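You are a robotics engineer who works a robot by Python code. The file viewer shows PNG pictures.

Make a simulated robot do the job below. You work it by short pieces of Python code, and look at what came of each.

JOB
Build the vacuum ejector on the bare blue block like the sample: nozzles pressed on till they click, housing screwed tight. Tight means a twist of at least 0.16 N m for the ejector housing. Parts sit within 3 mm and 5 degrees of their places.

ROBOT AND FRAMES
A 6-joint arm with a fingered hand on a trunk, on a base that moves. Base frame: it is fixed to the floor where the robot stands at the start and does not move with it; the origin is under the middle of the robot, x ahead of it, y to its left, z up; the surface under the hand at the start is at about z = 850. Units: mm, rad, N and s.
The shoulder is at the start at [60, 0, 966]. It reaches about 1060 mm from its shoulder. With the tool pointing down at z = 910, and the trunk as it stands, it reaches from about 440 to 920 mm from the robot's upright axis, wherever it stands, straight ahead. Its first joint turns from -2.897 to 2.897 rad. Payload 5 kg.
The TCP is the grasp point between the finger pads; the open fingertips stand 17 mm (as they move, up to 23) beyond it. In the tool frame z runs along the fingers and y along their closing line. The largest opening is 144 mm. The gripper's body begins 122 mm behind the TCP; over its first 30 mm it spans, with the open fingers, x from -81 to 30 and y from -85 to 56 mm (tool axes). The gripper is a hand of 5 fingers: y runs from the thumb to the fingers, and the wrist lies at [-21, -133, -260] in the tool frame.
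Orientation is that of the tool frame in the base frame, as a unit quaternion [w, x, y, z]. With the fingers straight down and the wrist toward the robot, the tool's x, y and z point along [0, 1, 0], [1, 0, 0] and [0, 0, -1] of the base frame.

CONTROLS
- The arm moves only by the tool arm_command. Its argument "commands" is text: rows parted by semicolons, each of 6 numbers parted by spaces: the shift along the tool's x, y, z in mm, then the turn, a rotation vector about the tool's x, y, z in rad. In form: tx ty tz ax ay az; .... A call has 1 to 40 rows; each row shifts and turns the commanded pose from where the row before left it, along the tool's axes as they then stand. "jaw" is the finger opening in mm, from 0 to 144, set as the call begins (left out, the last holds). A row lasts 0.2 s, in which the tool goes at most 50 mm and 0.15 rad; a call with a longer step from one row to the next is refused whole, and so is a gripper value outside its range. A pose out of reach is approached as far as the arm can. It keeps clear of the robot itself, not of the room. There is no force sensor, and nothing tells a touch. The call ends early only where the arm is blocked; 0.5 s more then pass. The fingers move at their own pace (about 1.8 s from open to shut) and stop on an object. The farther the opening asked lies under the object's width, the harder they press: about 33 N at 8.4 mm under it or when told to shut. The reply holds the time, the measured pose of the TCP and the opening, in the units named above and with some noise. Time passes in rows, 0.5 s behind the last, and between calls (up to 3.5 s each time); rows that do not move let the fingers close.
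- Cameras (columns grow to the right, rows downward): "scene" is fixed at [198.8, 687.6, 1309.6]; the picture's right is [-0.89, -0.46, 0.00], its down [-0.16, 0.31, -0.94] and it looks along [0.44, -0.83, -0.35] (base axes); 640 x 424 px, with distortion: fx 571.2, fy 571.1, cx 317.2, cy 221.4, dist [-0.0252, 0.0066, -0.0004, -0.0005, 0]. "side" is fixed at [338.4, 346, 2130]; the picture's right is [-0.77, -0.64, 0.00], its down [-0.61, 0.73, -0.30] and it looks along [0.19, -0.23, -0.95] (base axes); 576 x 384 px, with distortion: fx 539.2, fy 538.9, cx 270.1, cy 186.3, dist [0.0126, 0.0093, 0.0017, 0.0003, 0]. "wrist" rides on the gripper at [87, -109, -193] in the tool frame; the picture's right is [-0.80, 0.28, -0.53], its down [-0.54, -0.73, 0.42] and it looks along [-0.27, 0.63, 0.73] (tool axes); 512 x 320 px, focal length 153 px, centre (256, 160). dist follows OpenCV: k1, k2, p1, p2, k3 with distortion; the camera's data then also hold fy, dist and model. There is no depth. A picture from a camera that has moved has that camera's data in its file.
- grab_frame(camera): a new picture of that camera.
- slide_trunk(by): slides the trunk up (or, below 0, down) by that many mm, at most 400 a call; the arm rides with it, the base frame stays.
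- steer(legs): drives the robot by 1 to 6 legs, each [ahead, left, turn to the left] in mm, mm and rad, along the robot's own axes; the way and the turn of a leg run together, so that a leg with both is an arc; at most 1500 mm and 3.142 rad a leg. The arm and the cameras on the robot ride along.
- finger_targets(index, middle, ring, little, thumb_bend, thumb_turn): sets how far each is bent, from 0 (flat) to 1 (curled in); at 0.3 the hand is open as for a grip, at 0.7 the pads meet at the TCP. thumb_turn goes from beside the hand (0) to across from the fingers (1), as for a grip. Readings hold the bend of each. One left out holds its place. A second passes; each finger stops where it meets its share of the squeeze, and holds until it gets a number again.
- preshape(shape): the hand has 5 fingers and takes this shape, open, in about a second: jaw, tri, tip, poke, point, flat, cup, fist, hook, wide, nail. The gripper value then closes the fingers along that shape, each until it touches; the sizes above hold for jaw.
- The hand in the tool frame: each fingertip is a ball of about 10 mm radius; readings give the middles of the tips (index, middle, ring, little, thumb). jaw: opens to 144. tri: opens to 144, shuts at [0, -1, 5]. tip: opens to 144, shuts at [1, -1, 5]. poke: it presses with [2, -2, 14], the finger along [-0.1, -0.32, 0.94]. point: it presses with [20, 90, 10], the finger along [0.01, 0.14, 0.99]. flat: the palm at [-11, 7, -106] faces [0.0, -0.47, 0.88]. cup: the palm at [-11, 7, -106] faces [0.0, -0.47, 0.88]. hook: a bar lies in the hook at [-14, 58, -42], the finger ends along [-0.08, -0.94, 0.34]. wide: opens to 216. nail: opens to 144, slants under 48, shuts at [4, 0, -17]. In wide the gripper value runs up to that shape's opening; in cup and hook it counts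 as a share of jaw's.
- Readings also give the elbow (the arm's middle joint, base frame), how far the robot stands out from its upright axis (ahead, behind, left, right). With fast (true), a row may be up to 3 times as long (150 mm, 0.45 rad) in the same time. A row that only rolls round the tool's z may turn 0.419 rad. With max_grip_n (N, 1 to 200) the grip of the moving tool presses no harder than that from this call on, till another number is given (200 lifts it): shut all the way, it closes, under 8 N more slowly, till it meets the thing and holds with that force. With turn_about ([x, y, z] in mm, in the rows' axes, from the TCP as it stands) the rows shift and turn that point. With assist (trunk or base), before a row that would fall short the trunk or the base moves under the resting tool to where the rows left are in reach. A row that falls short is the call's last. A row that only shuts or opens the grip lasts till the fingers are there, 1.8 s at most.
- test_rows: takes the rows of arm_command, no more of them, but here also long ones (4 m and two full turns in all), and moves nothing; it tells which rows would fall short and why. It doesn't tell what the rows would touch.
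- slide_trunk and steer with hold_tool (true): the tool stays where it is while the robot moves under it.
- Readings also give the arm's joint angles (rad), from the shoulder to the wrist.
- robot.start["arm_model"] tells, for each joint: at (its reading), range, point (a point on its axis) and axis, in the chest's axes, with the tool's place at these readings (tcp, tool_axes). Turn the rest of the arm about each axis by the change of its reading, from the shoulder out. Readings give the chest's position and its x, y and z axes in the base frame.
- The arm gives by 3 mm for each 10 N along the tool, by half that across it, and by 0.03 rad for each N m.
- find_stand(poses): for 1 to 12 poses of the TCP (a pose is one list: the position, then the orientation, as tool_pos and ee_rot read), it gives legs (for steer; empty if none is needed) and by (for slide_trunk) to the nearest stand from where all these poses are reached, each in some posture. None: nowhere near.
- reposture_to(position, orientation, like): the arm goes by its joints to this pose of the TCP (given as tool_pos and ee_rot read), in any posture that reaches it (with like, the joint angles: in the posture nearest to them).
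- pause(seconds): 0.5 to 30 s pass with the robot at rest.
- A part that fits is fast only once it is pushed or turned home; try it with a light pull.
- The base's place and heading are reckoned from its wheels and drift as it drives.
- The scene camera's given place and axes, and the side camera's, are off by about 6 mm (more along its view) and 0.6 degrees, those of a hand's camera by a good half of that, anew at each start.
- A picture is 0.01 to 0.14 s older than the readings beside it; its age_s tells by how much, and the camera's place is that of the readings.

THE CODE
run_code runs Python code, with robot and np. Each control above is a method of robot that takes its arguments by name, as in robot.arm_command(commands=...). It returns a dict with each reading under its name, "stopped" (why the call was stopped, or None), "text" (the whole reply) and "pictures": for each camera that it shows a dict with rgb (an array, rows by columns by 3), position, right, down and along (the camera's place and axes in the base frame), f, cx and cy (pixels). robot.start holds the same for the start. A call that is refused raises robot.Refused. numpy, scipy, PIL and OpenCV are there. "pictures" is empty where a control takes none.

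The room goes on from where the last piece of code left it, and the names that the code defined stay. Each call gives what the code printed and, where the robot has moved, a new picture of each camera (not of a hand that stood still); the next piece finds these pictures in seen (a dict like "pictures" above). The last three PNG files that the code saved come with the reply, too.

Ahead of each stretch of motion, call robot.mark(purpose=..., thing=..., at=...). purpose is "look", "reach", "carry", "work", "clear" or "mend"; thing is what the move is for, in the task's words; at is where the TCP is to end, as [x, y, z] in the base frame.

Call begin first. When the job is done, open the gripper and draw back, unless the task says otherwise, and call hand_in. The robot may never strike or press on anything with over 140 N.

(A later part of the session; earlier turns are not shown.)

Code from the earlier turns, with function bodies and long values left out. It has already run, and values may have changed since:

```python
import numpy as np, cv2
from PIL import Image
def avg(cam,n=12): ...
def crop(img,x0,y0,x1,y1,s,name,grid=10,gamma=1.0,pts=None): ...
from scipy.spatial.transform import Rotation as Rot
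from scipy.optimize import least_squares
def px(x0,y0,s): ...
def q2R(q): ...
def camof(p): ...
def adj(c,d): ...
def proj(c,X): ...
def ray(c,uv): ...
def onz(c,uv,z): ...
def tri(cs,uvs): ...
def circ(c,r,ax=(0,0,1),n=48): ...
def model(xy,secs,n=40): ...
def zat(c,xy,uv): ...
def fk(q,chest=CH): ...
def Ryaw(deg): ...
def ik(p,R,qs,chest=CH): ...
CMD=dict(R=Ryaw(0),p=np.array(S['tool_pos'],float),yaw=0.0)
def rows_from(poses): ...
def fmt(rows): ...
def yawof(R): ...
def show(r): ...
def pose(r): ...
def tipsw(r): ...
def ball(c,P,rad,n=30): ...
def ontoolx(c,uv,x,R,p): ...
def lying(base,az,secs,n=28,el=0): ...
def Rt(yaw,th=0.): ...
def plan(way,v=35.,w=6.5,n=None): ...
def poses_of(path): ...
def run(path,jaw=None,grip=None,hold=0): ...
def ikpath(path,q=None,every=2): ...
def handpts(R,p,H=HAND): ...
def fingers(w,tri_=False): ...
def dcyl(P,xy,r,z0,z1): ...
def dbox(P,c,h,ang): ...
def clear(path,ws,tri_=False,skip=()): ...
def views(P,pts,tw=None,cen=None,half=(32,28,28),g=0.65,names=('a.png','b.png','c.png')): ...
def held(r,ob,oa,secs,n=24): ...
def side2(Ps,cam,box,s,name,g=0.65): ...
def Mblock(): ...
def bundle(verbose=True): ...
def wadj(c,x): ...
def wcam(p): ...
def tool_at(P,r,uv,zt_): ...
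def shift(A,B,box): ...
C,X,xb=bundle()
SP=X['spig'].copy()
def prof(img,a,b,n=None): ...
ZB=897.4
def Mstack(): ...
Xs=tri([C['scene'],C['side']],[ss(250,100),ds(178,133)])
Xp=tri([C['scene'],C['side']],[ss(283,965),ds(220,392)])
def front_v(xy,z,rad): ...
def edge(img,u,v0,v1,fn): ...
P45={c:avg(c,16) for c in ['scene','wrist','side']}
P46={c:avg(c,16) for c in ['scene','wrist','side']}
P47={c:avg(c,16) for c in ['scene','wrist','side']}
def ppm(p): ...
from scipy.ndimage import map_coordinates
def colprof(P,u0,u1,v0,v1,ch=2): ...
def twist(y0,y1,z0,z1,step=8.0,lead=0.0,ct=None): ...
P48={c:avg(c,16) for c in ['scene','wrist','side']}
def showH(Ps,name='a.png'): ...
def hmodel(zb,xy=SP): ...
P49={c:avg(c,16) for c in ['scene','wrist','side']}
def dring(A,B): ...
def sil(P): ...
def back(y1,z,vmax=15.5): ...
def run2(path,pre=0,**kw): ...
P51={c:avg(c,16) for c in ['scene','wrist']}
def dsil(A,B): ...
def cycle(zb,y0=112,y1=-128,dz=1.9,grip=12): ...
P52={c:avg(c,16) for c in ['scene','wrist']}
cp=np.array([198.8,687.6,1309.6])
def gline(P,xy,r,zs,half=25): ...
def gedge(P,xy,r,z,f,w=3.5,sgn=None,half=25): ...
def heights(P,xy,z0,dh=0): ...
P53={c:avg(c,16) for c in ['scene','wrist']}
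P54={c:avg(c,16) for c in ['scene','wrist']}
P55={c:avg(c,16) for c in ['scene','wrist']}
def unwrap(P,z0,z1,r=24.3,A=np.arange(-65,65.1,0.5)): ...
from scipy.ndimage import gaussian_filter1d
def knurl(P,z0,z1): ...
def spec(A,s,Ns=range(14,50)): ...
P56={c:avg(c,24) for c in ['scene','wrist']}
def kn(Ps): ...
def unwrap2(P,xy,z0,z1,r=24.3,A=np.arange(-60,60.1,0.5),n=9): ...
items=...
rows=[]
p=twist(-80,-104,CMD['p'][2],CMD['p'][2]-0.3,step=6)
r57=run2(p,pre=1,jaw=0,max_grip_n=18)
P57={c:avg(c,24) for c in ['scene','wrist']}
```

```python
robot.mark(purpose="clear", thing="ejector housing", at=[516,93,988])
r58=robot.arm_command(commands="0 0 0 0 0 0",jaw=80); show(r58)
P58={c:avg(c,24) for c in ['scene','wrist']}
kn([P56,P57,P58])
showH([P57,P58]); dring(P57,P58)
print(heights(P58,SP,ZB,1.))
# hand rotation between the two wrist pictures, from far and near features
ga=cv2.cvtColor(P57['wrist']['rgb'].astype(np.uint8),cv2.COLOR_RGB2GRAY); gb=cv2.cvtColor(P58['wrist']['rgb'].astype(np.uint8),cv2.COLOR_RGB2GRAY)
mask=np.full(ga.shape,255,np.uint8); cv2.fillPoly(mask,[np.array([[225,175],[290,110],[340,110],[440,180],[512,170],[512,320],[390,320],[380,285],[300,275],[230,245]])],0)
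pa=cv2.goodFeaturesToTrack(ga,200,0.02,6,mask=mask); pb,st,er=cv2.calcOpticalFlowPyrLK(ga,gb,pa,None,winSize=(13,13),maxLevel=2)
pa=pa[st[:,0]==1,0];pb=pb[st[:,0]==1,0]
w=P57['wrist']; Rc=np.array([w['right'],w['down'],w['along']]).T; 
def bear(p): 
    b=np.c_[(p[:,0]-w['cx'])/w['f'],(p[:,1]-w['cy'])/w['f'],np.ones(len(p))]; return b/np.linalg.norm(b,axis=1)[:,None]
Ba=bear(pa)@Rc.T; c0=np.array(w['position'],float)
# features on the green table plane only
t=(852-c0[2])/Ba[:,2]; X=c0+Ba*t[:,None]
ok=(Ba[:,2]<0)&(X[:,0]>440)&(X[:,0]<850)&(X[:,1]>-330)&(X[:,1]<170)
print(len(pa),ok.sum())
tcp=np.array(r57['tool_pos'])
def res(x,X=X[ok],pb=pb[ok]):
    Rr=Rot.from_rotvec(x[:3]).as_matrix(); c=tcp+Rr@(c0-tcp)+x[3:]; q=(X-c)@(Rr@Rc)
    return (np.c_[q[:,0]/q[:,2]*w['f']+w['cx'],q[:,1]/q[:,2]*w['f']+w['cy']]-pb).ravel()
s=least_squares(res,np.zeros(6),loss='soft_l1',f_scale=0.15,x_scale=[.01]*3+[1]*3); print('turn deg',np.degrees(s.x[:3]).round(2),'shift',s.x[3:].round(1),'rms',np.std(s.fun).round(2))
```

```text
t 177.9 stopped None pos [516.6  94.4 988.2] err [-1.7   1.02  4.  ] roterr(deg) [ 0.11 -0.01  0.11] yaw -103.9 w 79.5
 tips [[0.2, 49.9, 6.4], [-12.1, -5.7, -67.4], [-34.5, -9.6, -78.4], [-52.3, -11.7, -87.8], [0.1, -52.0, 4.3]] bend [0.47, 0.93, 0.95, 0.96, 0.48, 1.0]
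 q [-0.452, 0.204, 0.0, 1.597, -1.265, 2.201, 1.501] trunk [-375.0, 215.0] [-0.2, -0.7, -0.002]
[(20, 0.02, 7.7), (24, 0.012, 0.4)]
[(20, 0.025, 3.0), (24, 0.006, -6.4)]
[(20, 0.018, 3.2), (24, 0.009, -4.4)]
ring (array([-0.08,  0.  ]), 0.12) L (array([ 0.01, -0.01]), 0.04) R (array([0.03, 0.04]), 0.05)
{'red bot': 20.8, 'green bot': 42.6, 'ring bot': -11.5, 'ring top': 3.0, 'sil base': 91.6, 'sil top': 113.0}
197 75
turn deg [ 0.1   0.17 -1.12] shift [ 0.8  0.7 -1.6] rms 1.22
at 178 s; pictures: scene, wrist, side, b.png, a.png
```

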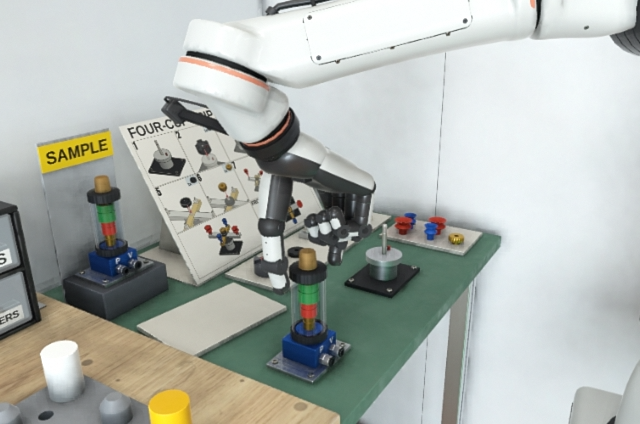

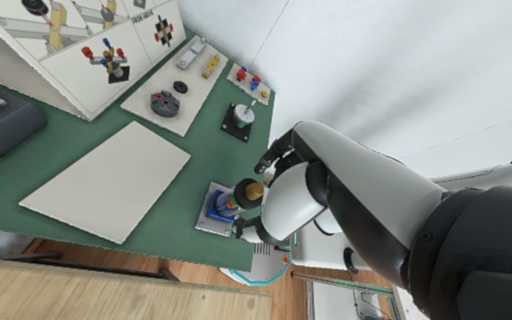

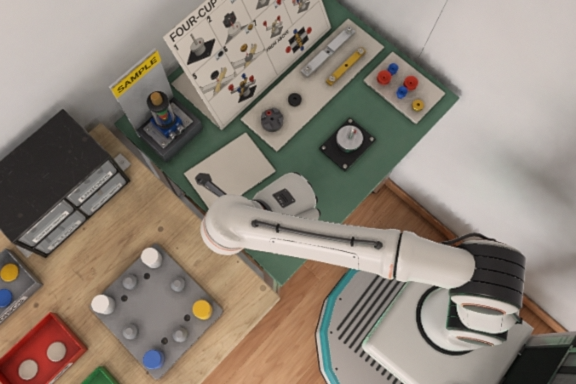

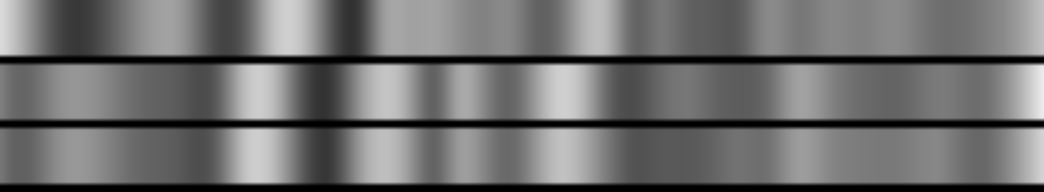

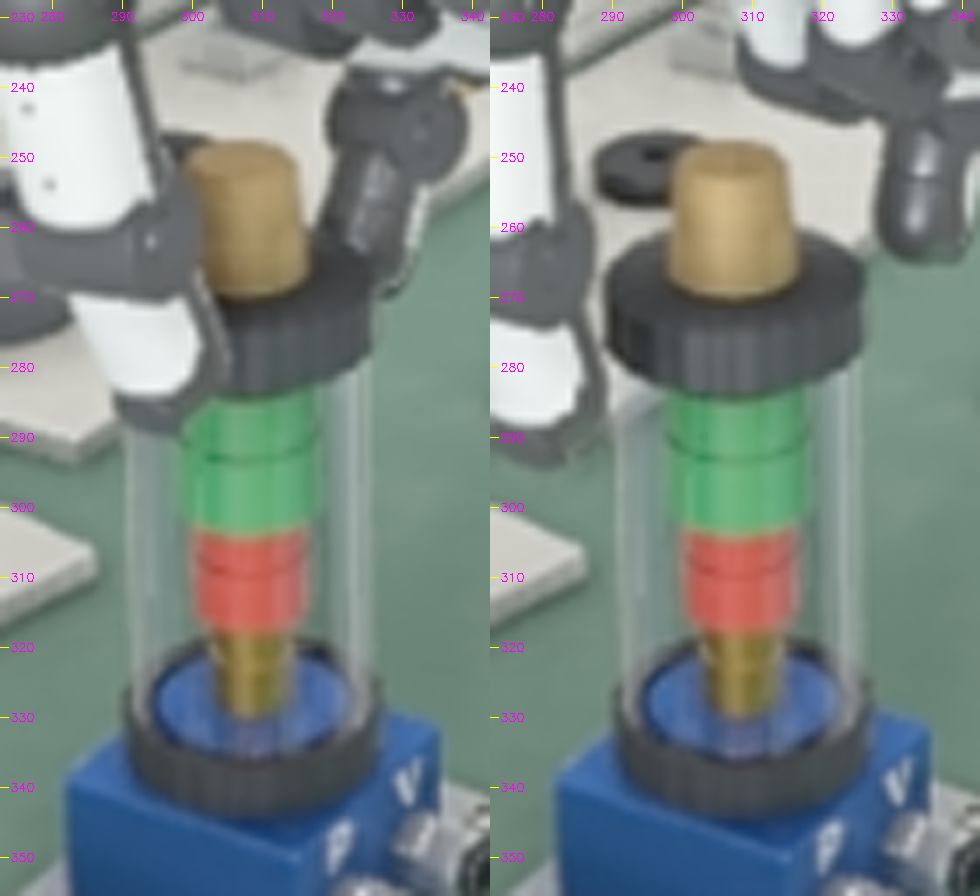

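```python
CMD['p']=np.array([517.2,94.0,987.8])
path=plan([(517.2,94.0,1125,-104,0)],v=28)
print(robot.test_rows(commands=fmt(rows_from(poses_of(path))))['text'][:60])
robot.mark(purpose="clear", thing="ejector housing", at=[517,94,1125])
r59=run(path)
P59={c:avg(c,24) for c in ['scene','side']}
print('build',heights(P59,SP,ZB,1.)); print('sample',heights(P59,Xs,Xp[2]+41.2))
a=crop(P59['scene']['rgb'],68,165,148,295,7,None,gamma=0.65); b=crop(P59['scene']['rgb'],262,236,357,388,6,None,gamma=0.65)
Image.fromarray(np.hstack([a[:910],b[:910]])).save('a.png')
st=robot.start['pictures']
Image.fromarray(np.vstack([cv2.resize(np.asarray(x).astype(np.uint8),None,fx=1.5,fy=1.5,interpolation=cv2.INTER_CUBIC) for x in (st['scene']['rgb'],P59['scene']['rgb'])])).save('b.png')
Image.fromarray(np.vstack([cv2.resize(np.asarray(x).astype(np.uint8),None,fx=1.6,fy=1.6,interpolation=cv2.INTER_CUBIC) for x in (st['side']['rgb'],P59['side']['rgb'])])).save('c.png')
```

```text
every row is in reach
fingertips at the last pose, as now be
t 179.7 stopped None pos [ 517.5   92.6 1123.5] err [ 0.3 -1.4 -1.5] roterr(deg) [ 0.1  -0.13 -0.01] yaw -104.0 w 79.9
 tips [[0.2, 49.9, 6.4], [-12.1, -5.7, -67.4], [-34.5, -9.6, -78.4], [-52.3, -11.7, -87.8], [0.1, -52.0, 4.3]] bend [0.47, 0.93, 0.95, 0.96, 0.48, 1.0]
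 q [-0.452, 0.216, 0.0, 1.25, -1.82, 2.838, 0.831] trunk [-375.0, 215.0] [-0.2, -0.7, -0.002]
build {'red bot': 20.7, 'green bot': 42.6, 'ring bot': -11.4, 'ring top': 2.9, 'sil base': 91.7, 'sil top': 113.1}
sample {'red bot': np.float64(21.4), 'green bot': np.float64(43.3), 'ring bot': np.float64(-9.8), 'ring top': np.float64(2.3), 'sil base': np.float64(92.8), 'sil top': np.float64(114.0)}
at 180 s; pictures: scene, wrist, side, a.png, b.png, c.png
```

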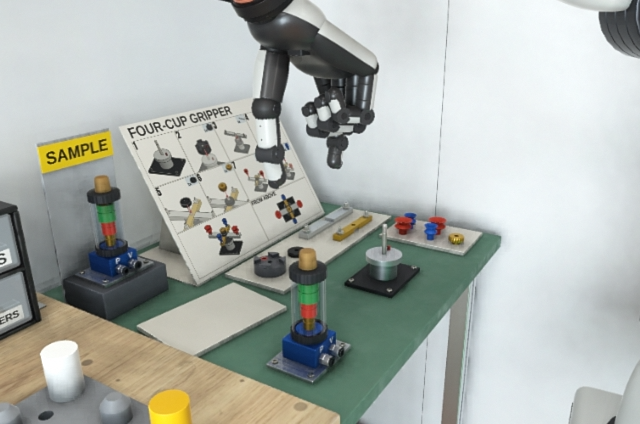

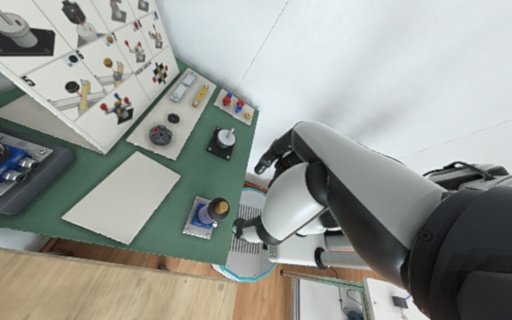

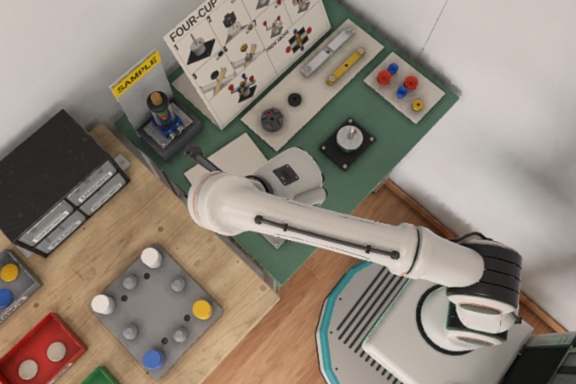

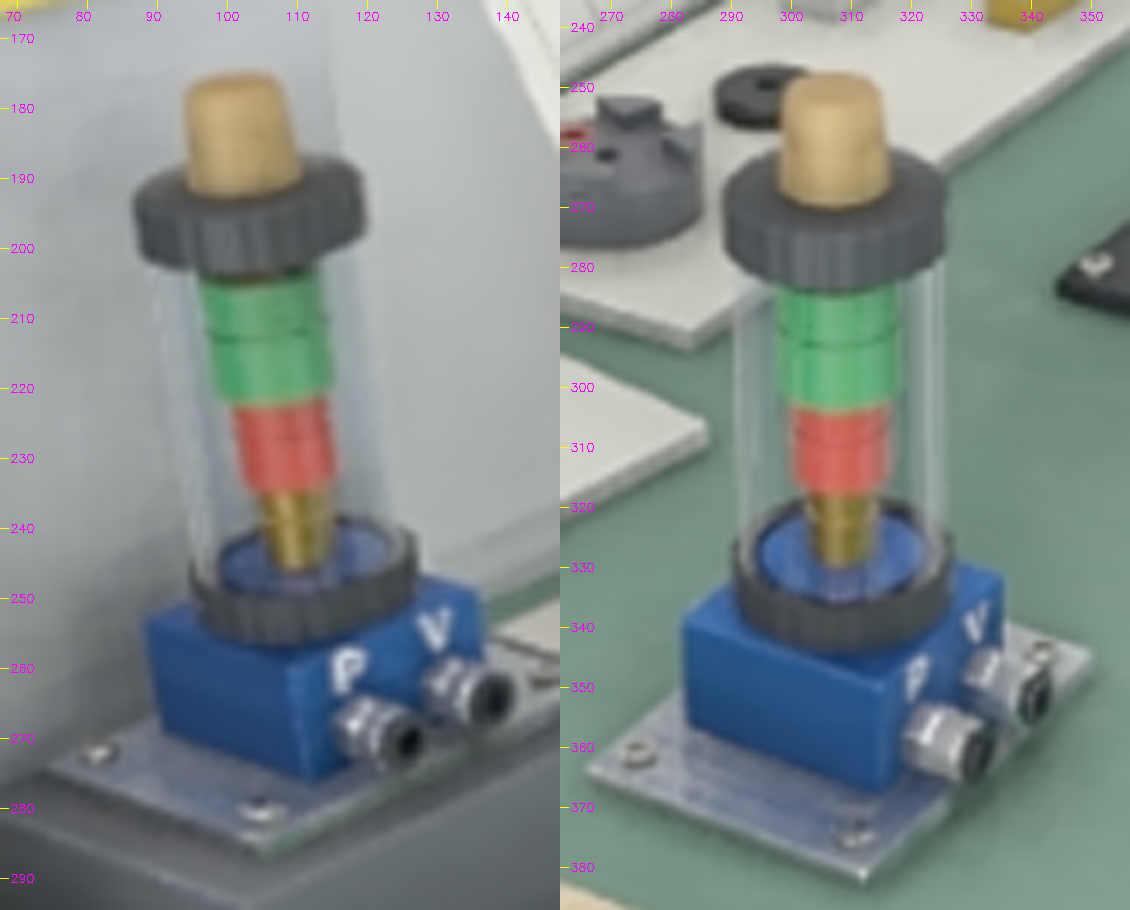

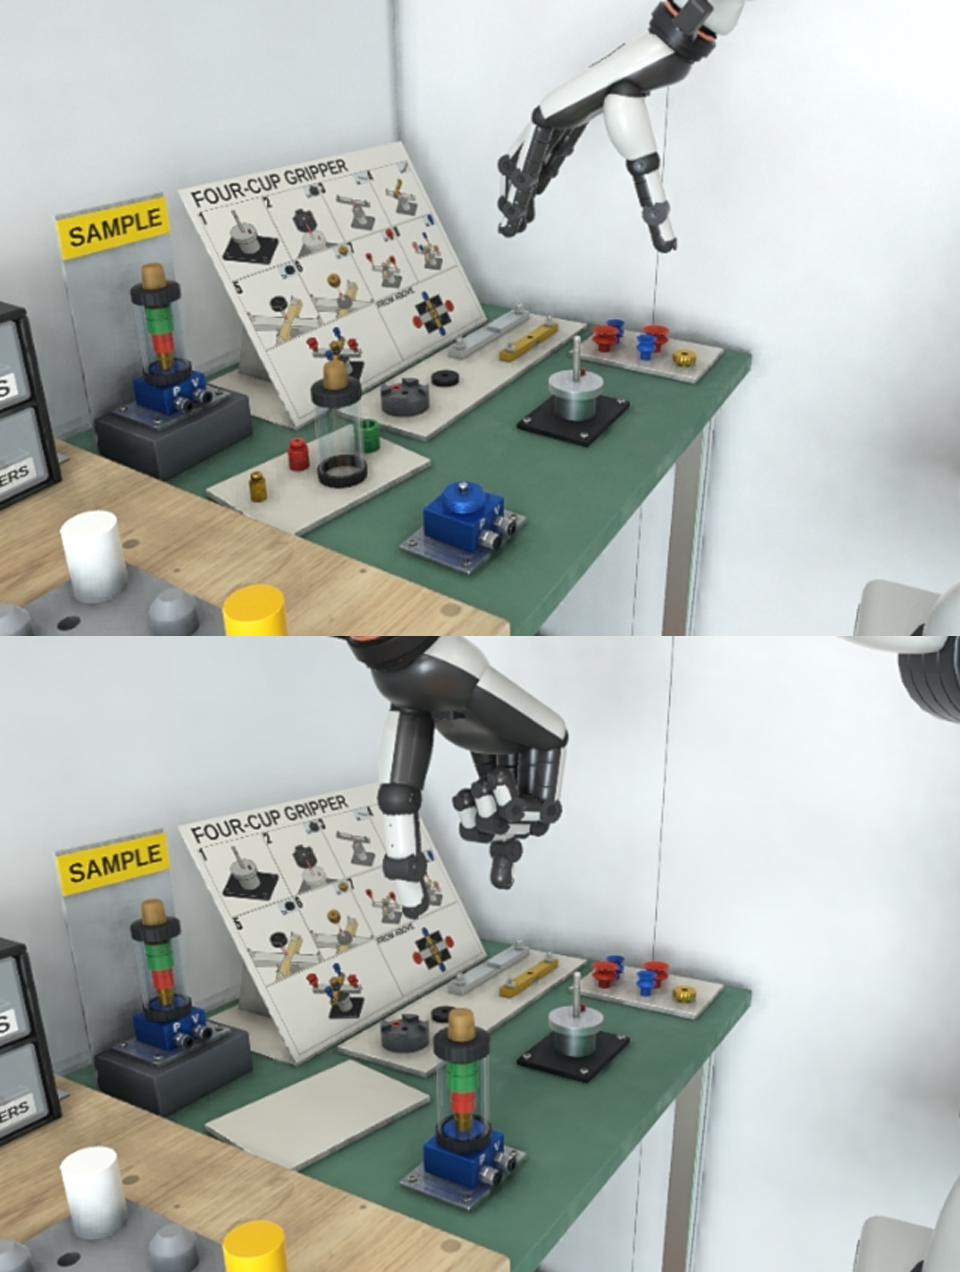

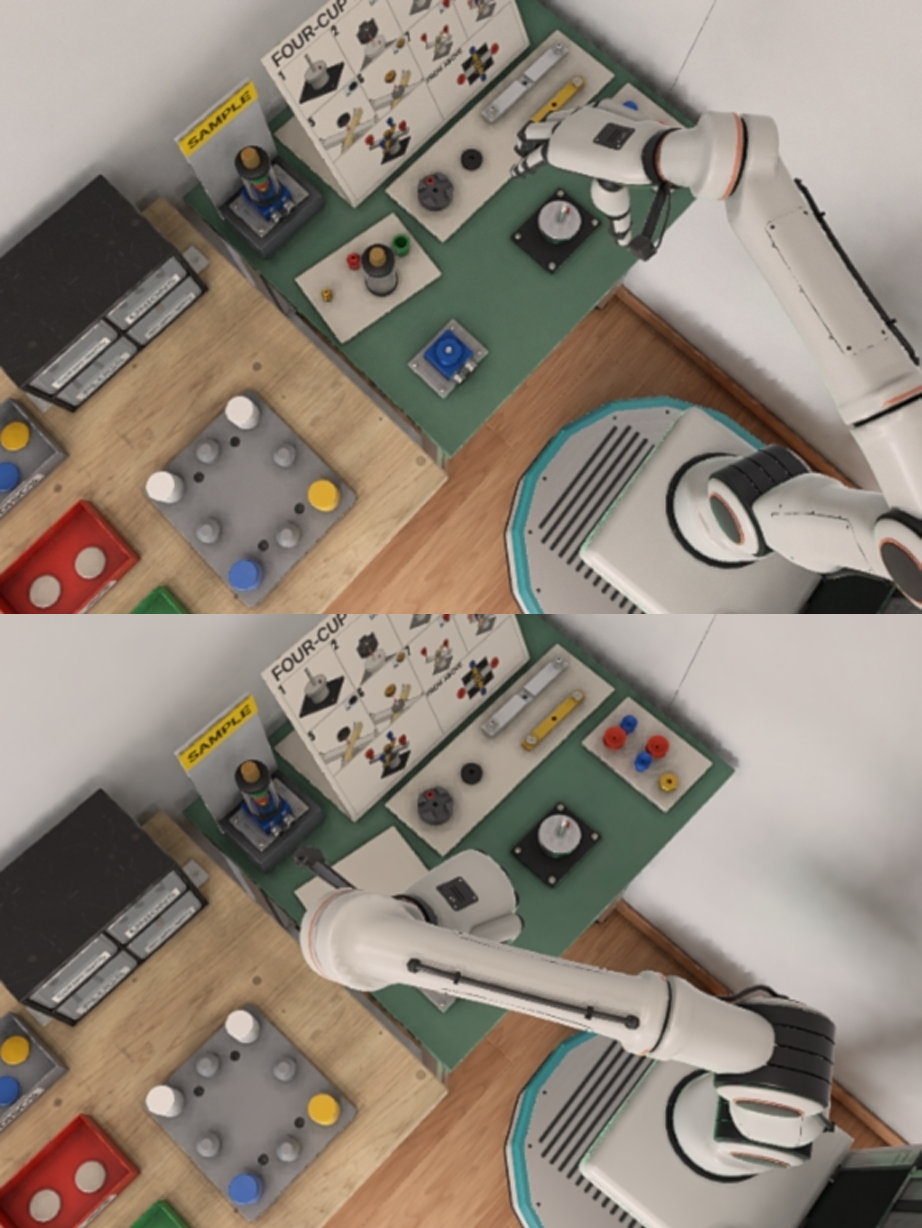

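Request:
hand_in()

```text
Handed in.
```

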